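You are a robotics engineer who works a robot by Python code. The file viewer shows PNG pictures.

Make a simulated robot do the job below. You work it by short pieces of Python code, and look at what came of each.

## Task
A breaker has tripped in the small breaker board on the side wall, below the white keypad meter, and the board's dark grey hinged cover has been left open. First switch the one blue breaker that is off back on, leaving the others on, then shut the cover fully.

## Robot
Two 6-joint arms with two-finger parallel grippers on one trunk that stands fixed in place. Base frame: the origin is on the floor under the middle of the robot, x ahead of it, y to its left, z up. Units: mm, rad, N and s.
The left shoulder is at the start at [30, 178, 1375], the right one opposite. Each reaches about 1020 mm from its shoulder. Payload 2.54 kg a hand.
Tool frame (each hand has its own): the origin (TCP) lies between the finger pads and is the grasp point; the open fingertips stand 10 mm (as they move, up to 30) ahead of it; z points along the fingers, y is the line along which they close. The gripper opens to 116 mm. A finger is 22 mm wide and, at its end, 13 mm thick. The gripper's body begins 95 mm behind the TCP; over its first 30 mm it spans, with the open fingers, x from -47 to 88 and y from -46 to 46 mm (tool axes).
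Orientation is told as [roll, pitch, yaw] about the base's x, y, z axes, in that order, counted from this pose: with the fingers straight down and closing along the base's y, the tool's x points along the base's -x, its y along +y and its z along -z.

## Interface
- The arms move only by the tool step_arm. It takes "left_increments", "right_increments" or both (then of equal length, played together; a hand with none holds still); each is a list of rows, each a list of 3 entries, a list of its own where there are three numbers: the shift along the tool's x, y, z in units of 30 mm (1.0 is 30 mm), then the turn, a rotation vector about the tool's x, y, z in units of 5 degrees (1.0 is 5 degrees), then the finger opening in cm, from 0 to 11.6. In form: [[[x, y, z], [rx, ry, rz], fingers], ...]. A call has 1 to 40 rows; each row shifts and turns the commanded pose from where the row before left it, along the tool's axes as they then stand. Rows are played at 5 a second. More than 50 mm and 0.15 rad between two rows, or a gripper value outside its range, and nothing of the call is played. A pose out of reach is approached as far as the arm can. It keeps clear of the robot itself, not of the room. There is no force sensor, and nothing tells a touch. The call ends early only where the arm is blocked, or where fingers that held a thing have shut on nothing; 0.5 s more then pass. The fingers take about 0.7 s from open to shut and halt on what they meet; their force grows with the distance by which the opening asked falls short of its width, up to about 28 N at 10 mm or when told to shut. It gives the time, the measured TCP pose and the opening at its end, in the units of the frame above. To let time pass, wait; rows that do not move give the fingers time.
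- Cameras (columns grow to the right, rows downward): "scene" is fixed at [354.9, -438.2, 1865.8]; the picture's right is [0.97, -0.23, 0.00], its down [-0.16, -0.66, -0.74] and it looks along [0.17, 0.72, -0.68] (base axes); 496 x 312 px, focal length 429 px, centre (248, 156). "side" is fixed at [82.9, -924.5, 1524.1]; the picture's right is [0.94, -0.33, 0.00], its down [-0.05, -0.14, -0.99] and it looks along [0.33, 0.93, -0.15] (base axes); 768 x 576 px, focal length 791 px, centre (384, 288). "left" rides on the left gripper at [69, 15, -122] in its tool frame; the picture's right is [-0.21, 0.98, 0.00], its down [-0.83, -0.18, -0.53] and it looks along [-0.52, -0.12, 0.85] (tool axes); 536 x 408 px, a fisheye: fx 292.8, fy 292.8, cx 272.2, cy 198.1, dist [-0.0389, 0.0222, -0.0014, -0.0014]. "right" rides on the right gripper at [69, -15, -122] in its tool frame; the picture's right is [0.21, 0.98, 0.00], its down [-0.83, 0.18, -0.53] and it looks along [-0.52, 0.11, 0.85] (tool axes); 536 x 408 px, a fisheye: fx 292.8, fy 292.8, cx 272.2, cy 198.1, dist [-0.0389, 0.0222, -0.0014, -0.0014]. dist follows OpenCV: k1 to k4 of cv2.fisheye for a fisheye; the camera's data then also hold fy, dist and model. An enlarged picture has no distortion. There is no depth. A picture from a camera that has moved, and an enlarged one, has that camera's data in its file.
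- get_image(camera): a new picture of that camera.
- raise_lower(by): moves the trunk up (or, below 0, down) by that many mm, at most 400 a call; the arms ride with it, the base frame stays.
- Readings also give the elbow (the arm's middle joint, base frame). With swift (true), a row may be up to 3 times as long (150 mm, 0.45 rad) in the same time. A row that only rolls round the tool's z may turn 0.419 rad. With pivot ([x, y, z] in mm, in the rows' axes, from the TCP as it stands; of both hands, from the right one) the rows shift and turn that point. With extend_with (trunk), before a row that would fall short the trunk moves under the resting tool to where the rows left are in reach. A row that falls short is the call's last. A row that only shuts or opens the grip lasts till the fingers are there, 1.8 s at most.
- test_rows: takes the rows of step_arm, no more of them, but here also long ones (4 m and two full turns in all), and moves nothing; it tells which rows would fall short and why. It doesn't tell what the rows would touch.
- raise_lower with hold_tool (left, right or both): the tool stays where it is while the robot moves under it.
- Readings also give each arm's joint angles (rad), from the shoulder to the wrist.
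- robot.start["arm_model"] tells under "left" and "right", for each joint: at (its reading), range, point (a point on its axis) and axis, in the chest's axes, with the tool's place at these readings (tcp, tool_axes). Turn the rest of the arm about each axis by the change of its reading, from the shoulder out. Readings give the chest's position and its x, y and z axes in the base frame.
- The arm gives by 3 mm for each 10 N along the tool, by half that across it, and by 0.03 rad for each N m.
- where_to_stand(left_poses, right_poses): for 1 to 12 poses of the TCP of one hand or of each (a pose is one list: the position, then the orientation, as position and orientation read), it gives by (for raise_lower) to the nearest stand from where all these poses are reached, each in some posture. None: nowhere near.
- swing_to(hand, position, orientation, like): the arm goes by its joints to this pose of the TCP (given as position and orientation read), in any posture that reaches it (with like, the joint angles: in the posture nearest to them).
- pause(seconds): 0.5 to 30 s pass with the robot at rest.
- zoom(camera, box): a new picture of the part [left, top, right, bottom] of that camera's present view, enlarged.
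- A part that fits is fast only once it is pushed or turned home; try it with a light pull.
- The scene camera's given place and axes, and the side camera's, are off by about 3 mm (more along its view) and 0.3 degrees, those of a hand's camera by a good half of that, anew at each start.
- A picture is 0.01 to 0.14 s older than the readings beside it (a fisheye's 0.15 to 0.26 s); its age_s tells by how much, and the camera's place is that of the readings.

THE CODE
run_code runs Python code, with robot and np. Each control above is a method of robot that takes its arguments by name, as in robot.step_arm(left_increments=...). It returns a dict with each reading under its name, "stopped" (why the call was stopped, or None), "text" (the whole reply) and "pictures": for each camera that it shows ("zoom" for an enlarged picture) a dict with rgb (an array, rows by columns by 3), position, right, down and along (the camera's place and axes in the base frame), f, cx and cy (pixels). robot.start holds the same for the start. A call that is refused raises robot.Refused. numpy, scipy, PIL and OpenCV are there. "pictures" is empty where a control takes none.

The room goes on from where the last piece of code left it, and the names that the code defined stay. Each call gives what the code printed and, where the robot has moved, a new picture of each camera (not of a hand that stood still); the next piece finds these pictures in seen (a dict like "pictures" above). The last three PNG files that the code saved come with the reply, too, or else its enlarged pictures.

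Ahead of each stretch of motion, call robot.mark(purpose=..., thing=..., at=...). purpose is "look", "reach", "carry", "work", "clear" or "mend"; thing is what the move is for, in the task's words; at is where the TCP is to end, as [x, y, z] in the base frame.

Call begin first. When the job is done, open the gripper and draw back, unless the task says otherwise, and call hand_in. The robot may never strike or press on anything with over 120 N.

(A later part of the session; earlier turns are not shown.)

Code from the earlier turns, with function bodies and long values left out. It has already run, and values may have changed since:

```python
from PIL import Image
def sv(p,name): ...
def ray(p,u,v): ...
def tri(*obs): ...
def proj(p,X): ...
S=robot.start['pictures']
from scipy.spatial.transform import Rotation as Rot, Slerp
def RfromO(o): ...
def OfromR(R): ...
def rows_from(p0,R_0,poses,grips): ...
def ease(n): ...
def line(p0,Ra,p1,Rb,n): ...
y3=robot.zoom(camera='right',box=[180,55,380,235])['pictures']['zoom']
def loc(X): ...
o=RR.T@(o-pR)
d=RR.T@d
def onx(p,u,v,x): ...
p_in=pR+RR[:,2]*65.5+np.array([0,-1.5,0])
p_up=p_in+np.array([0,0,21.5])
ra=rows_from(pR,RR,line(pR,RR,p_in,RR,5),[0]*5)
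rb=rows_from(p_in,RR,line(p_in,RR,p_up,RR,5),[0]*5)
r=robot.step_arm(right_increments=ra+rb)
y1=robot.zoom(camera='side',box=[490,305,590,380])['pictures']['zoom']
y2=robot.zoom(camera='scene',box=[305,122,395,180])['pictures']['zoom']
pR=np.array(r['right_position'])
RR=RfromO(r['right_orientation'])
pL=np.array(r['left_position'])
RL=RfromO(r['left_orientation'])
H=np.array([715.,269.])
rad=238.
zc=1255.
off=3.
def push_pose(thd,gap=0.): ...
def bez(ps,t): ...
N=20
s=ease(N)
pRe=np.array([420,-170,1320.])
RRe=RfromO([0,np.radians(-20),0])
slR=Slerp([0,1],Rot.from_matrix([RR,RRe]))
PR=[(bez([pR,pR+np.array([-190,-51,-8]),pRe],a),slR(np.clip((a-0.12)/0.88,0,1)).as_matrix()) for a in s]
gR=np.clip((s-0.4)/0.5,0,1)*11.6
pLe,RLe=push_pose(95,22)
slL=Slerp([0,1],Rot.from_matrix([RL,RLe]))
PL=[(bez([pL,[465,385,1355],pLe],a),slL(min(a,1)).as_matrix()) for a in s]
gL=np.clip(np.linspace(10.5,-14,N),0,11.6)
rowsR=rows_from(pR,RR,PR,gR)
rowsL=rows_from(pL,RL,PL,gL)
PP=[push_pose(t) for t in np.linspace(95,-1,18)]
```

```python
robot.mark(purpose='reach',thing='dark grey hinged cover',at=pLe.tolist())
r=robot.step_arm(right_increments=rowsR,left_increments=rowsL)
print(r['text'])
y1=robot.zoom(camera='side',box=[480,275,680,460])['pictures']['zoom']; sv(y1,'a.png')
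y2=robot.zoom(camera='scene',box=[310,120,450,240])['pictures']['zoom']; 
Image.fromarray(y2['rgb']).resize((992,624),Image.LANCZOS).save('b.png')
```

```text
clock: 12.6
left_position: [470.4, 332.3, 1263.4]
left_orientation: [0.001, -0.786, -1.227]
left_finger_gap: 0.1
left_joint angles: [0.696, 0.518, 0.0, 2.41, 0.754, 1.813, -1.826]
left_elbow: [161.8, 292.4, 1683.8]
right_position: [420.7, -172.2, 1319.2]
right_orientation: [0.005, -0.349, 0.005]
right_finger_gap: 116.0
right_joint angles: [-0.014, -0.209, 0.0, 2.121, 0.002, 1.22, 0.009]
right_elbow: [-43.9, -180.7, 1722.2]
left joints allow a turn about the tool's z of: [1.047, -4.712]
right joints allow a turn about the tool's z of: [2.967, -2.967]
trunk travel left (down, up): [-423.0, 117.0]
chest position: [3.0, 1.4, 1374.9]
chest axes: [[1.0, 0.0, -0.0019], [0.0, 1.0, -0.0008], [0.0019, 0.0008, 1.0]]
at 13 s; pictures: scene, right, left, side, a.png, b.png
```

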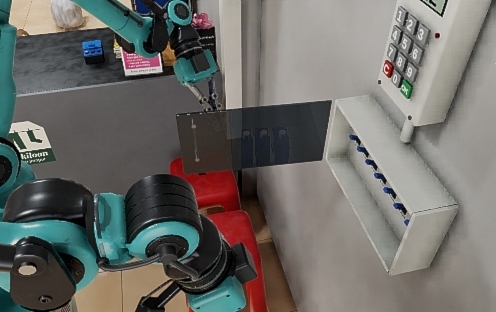

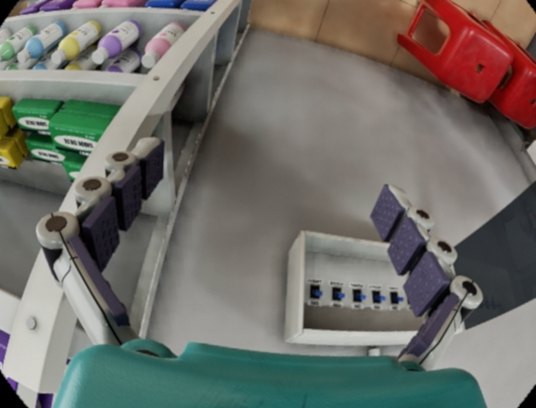

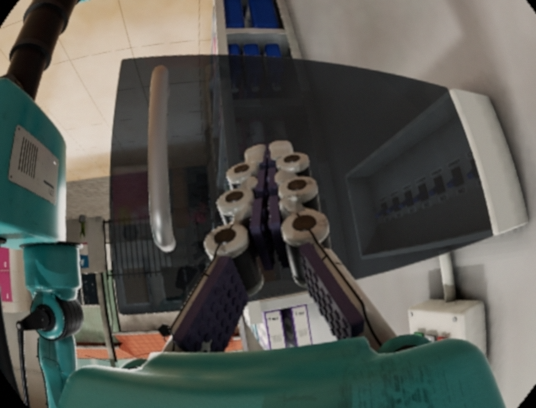

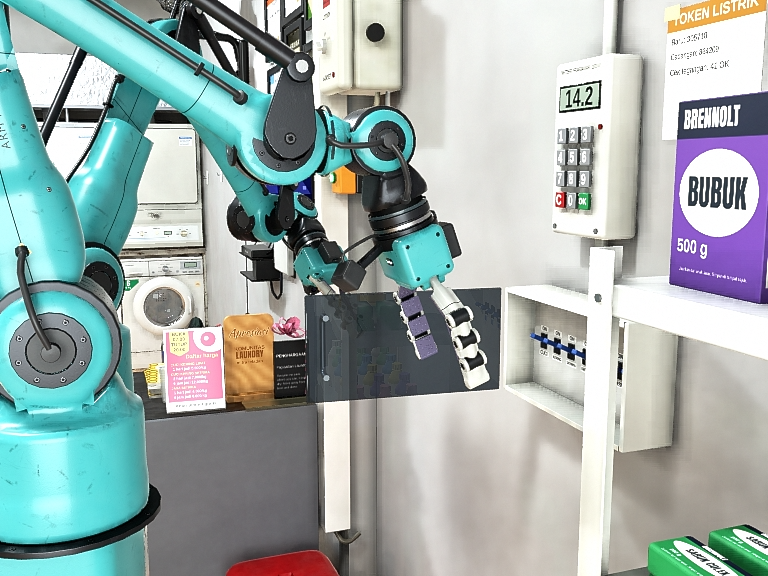

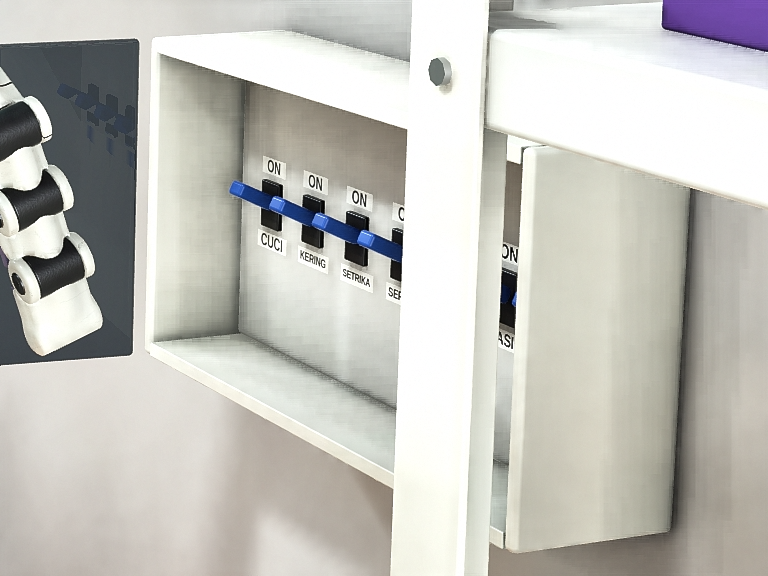

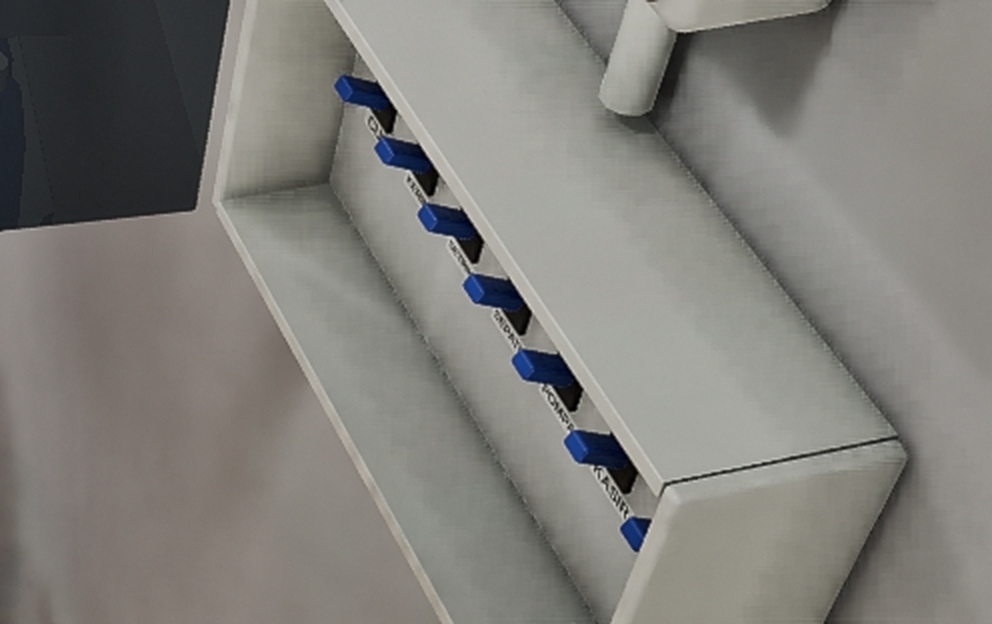

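```python
pL=np.array(r['left_position']);RL=RfromO(r['left_orientation'])
n=26
PP=[]
for a in ease(n):
    t=99.4+(2.5-99.4)*a
    PP.append(push_pose(95,np.radians(t-95)*rad) if t>95 else push_pose(t))
rows=rows_from(pL,RL,PP,[0]*n)
print(robot.test_rows(left_increments=rows)['text'])
robot.mark(purpose='work',thing='dark grey hinged cover',at=PP[-1][0].tolist())
r=robot.step_arm(left_increments=rows)
print(r['text'],PP[-1][0])
y1=robot.zoom(camera='side',box=[585,390,685,465])['pictures']['zoom']; sv(y1,'a.png')
y2=robot.zoom(camera='scene',box=[315,85,465,225])['pictures']['zoom']; 
Image.fromarray(y2['rgb']).resize((992,624),Image.LANCZOS).save('b.png')
```

```text
every row is in reach
clock: 18.7
left_position: [679.1, 36.5, 1257.4]
left_orientation: [-0.003, -0.953, -0.164]
left_finger_gap: 0.1
left_joint angles: [-0.236, 0.552, 0.0, 2.569, -0.094, 0.618, 0.117]
left_elbow: [208.1, 132.8, 1675.1]
right_position: [422.2, -172.4, 1317.5]
right_orientation: [0.007, -0.349, 0.005]
right_finger_gap: 116.0
right_joint angles: [-0.014, -0.209, 0.0, 2.122, 0.002, 1.22, 0.007]
right_elbow: [-45.3, -179.8, 1718.2]
left joints allow a turn about the tool's z of: [3.142, -2.793]
trunk travel left (down, up): [-423.0, 117.0]
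chest position: [2.1, -1.5, 1373.1]
chest axes: [[1.0, 0.0, -0.0023], [0.0, 1.0, 0.0003], [0.0023, -0.0003, 1.0]] [ 678.45531171   35.28877359 1258.1423881 ]
at 19 s; pictures: scene, left, side, a.png, b.png
```

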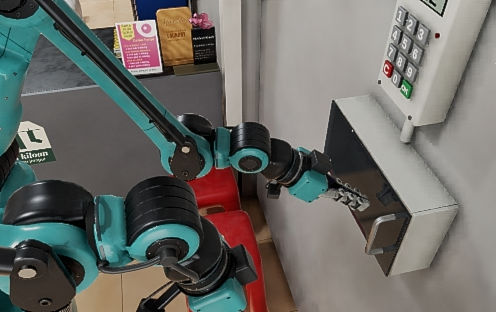

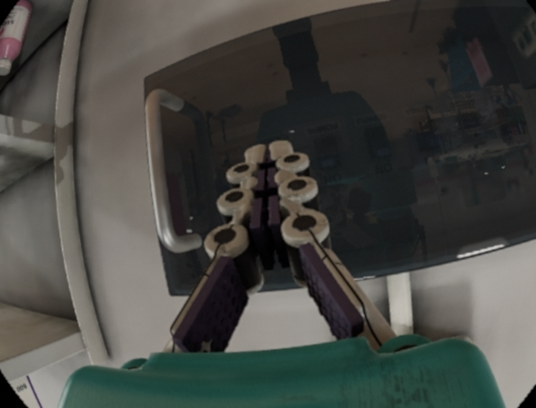

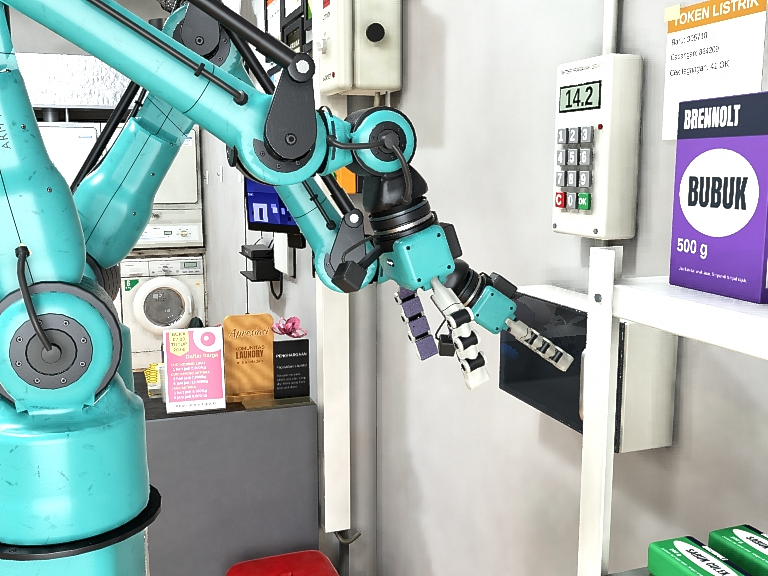

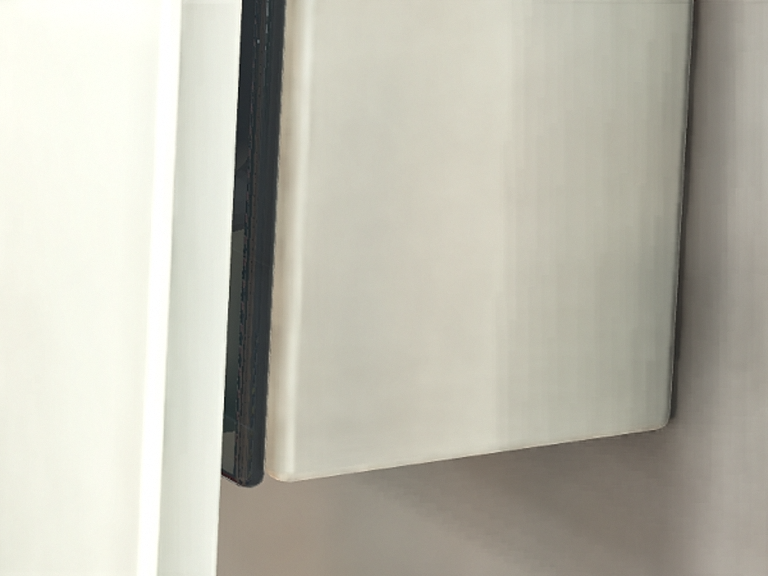

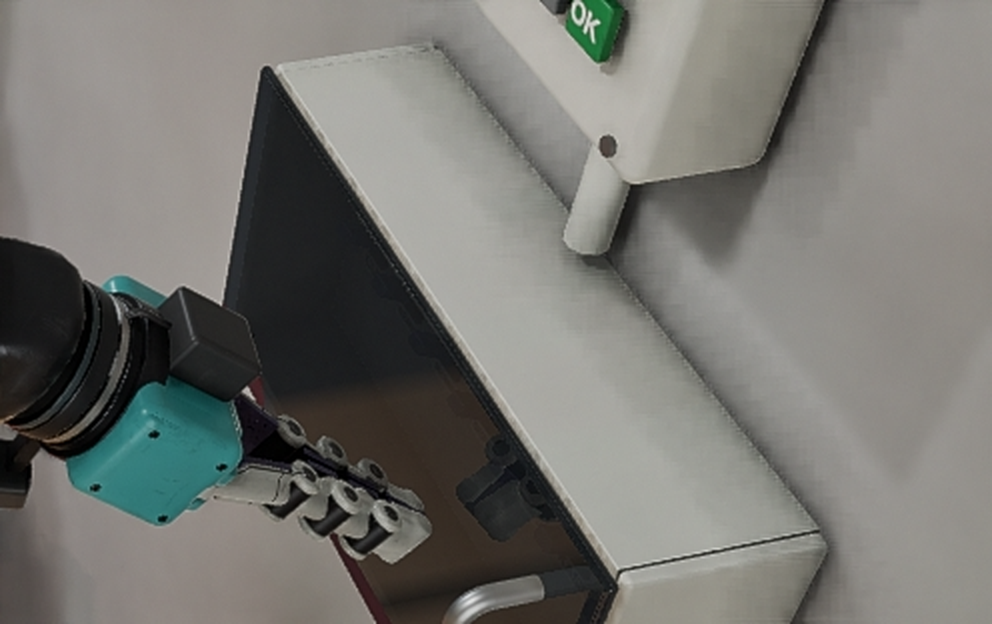

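```python
w1=robot.zoom(camera='scene',box=[370,190,453,242])['pictures']['zoom']; 
Image.fromarray(w1['rgb']).resize((992,624),Image.LANCZOS).save('a.png')
w2=robot.zoom(camera='scene',box=[305,85,388,137])['pictures']['zoom']; 
Image.fromarray(w2['rgb']).resize((992,624),Image.LANCZOS).save('b.png')
w3=robot.zoom(camera='right',box=[255,215,390,350])['pictures']['zoom']; 
Image.fromarray(w3['rgb']).resize((1072,1072),Image.LANCZOS).save('c.png')
def onz(p,u,v,z):
    o,d=ray(p,u,v);return (o+d*(z-o[2])/d[2]).round(1)
print('cover',onz(y2,267/2,67/2,1323),onz(y2,611/2,586/2,1323))
print('box',onz(y2,277/2,67/2,1325),onz(y2,619/2,580/2,1325))
```

```text
cover [ 715.   269.2 1323. ] [ 714.9  -65.6 1323. ]
box [ 718.4  265.5 1325. ] [ 717.8  -65.1 1325. ]
at 19 s; pictures: a.png, b.png, c.png
```

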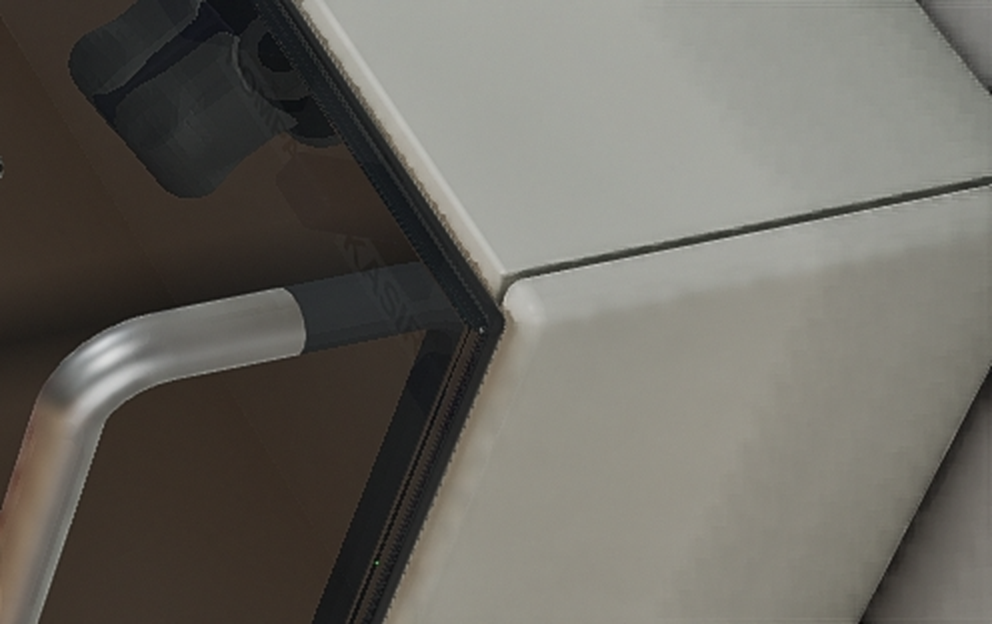

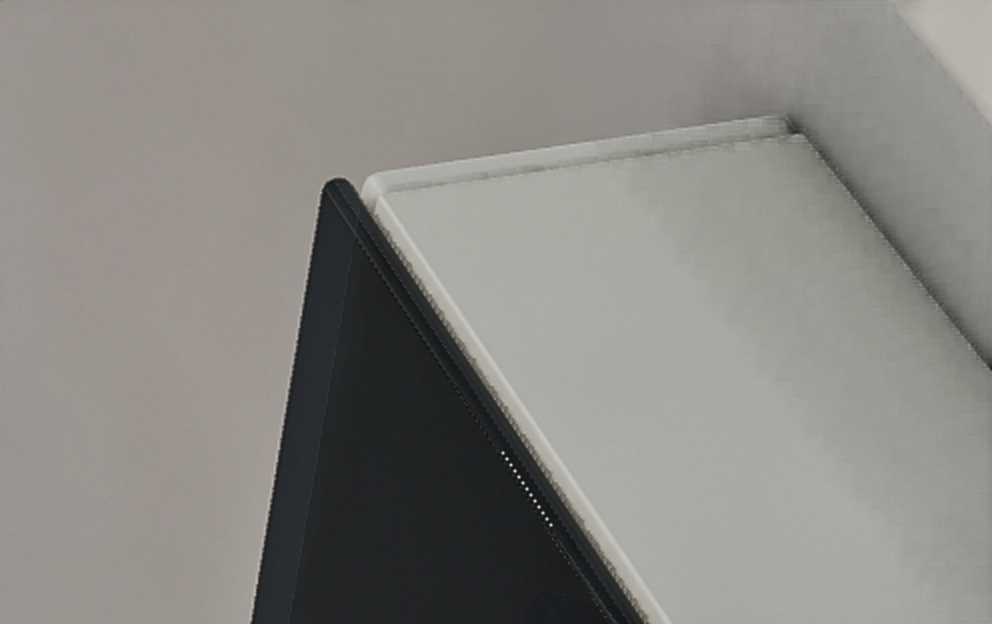

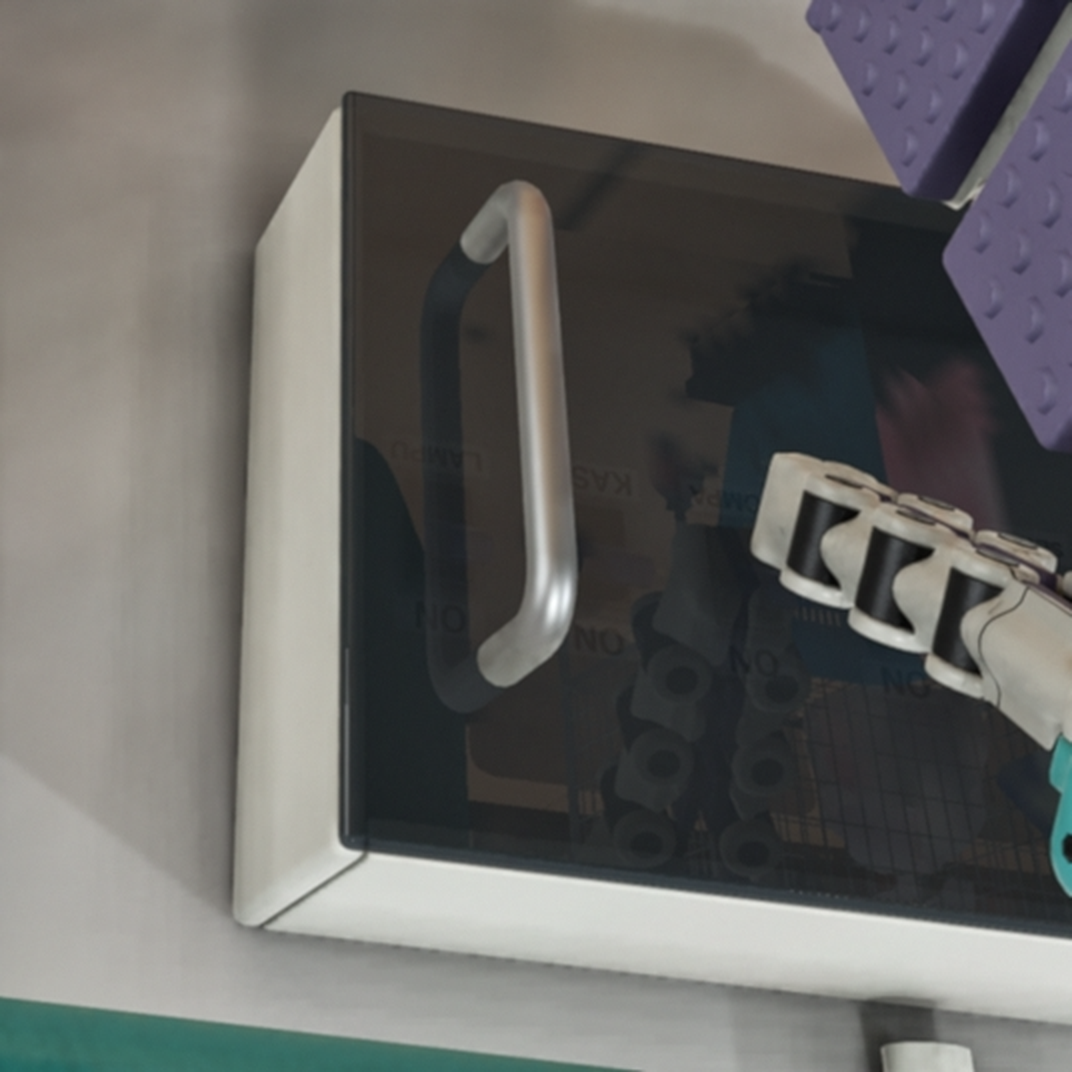

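```python
pL=np.array(r['left_position']);RL=RfromO(r['left_orientation'])
pe=np.array([550,110,1310.]);n=8
rows=rows_from(pL,RL,line(pL,RL,pe,RL,n),[0,0,0,2.5,5.5,8.5,11.6,11.6])
robot.mark(purpose='clear',thing='dark grey hinged cover',at=pe.tolist())
r=robot.step_arm(left_increments=rows)
print(r['text'])
y2=robot.zoom(camera='scene',box=[310,85,470,285])['pictures']['zoom']; 
Image.fromarray(y2['rgb']).resize((992,624),Image.LANCZOS).save('a.png')
y1=robot.zoom(camera='side',box=[585,390,685,465])['pictures']['zoom']; sv(y1,'b.png')
y3=robot.zoom(camera='scene',box=[335,125,425,235])['pictures']['zoom']
Image.fromarray(np.clip((y3['rgb'].astype(float)-20)*5,0,255).astype(np.uint8)).resize((992,624),Image.LANCZOS).save('c.png')
```

```text
clock: 20.7
left_position: [551.6, 110.2, 1312.6]
left_orientation: [0.002, -0.953, -0.165]
left_finger_gap: 115.5
left_joint angles: [-0.11, 0.119, 0.0, 2.55, 0.073, 0.618, -0.093]
left_elbow: [68.9, 171.9, 1726.5]
right_position: [422.5, -172.0, 1317.5]
right_orientation: [0.005, -0.349, 0.005]
right_finger_gap: 116.0
right_joint angles: [-0.012, -0.206, 0.0, 2.124, 0.002, 1.22, 0.007]
right_elbow: [-41.6, -178.3, 1723.6]
left joints allow a turn about the tool's z of: [2.793, -2.967]
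trunk travel left (down, up): [-423.0, 117.0]
chest position: [1.8, -0.9, 1373.2]
chest axes: [[1.0, 0.0, -0.0018], [0.0, 1.0, 0.0], [0.0018, 0.0, 1.0]]
at 21 s; pictures: scene, left, side, a.png, b.png, c.png
```

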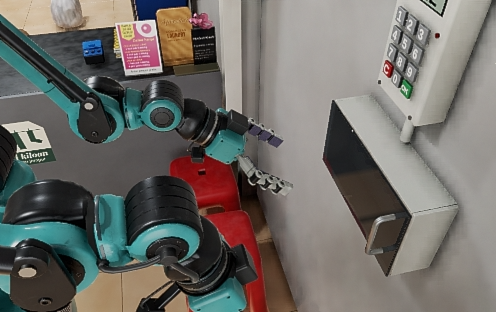

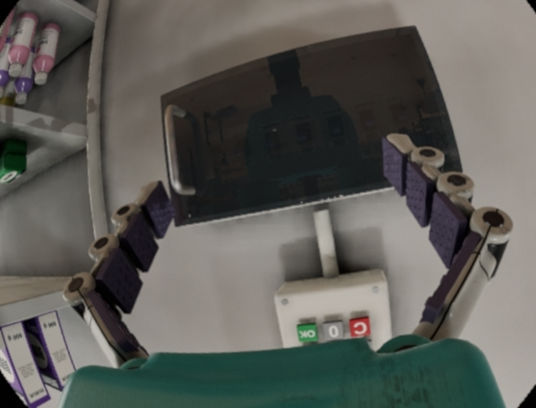

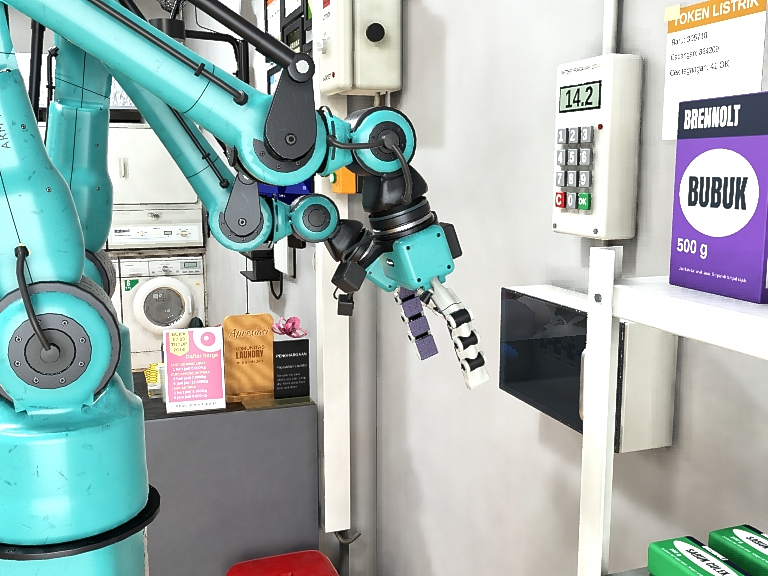

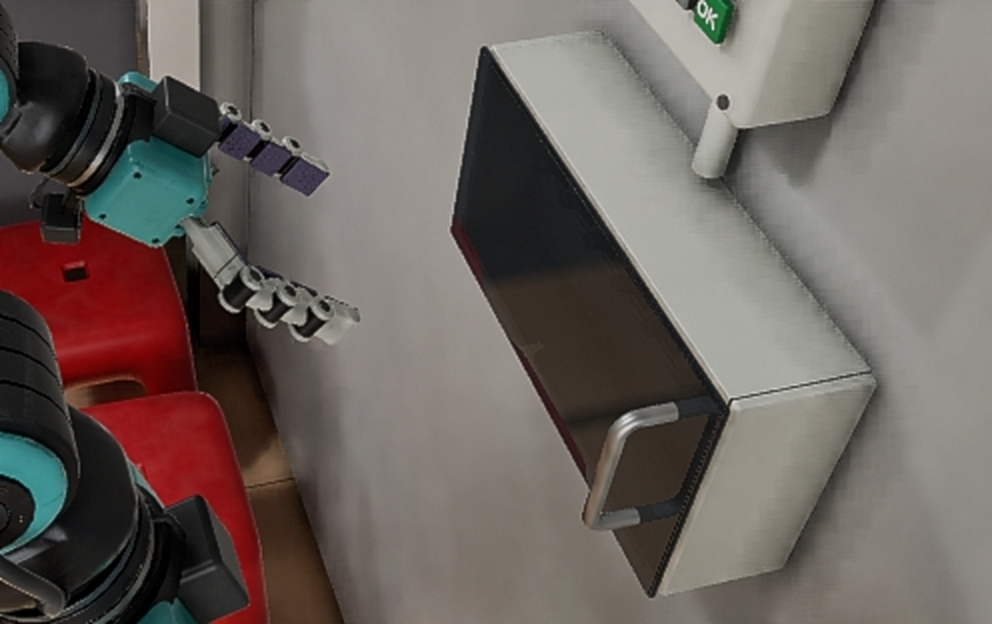

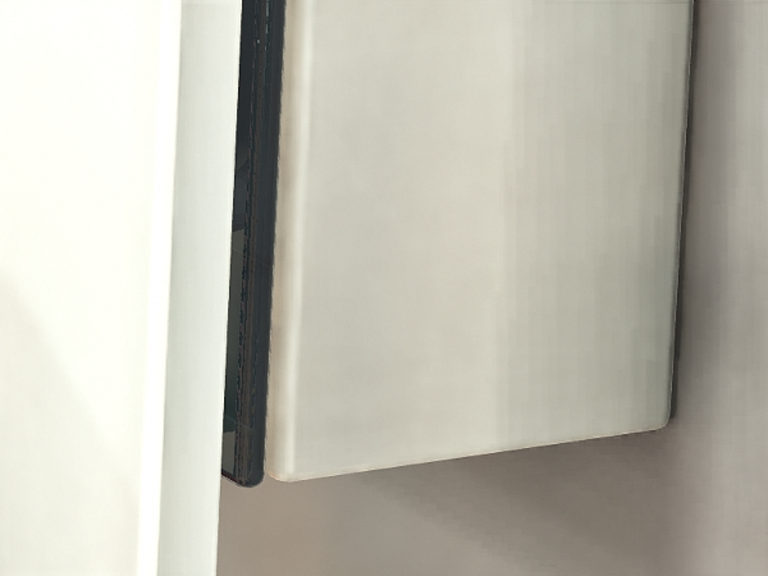

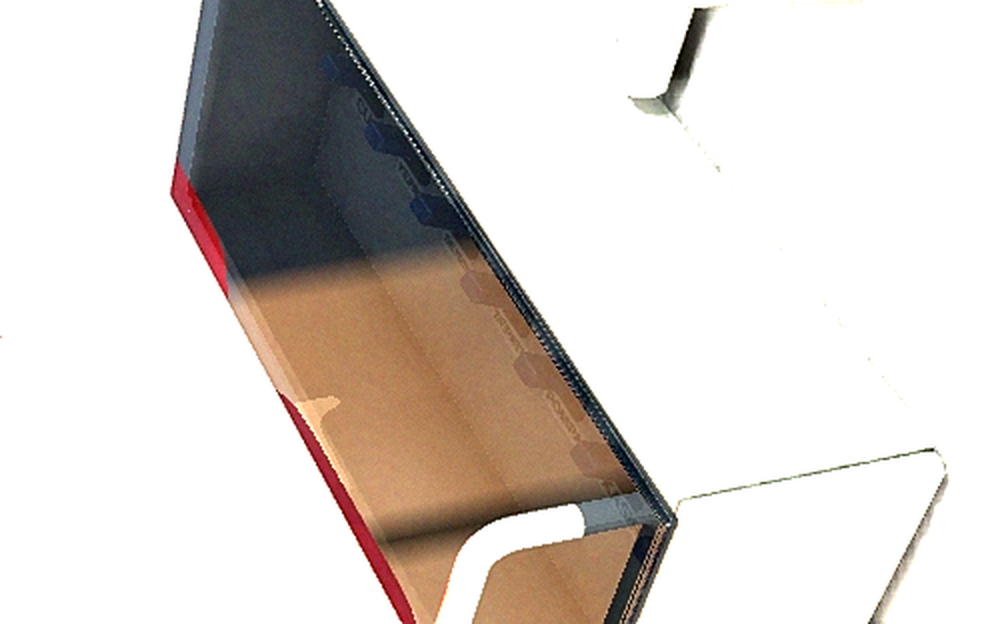

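Request:
hand_in()

```text
Handed in.
```

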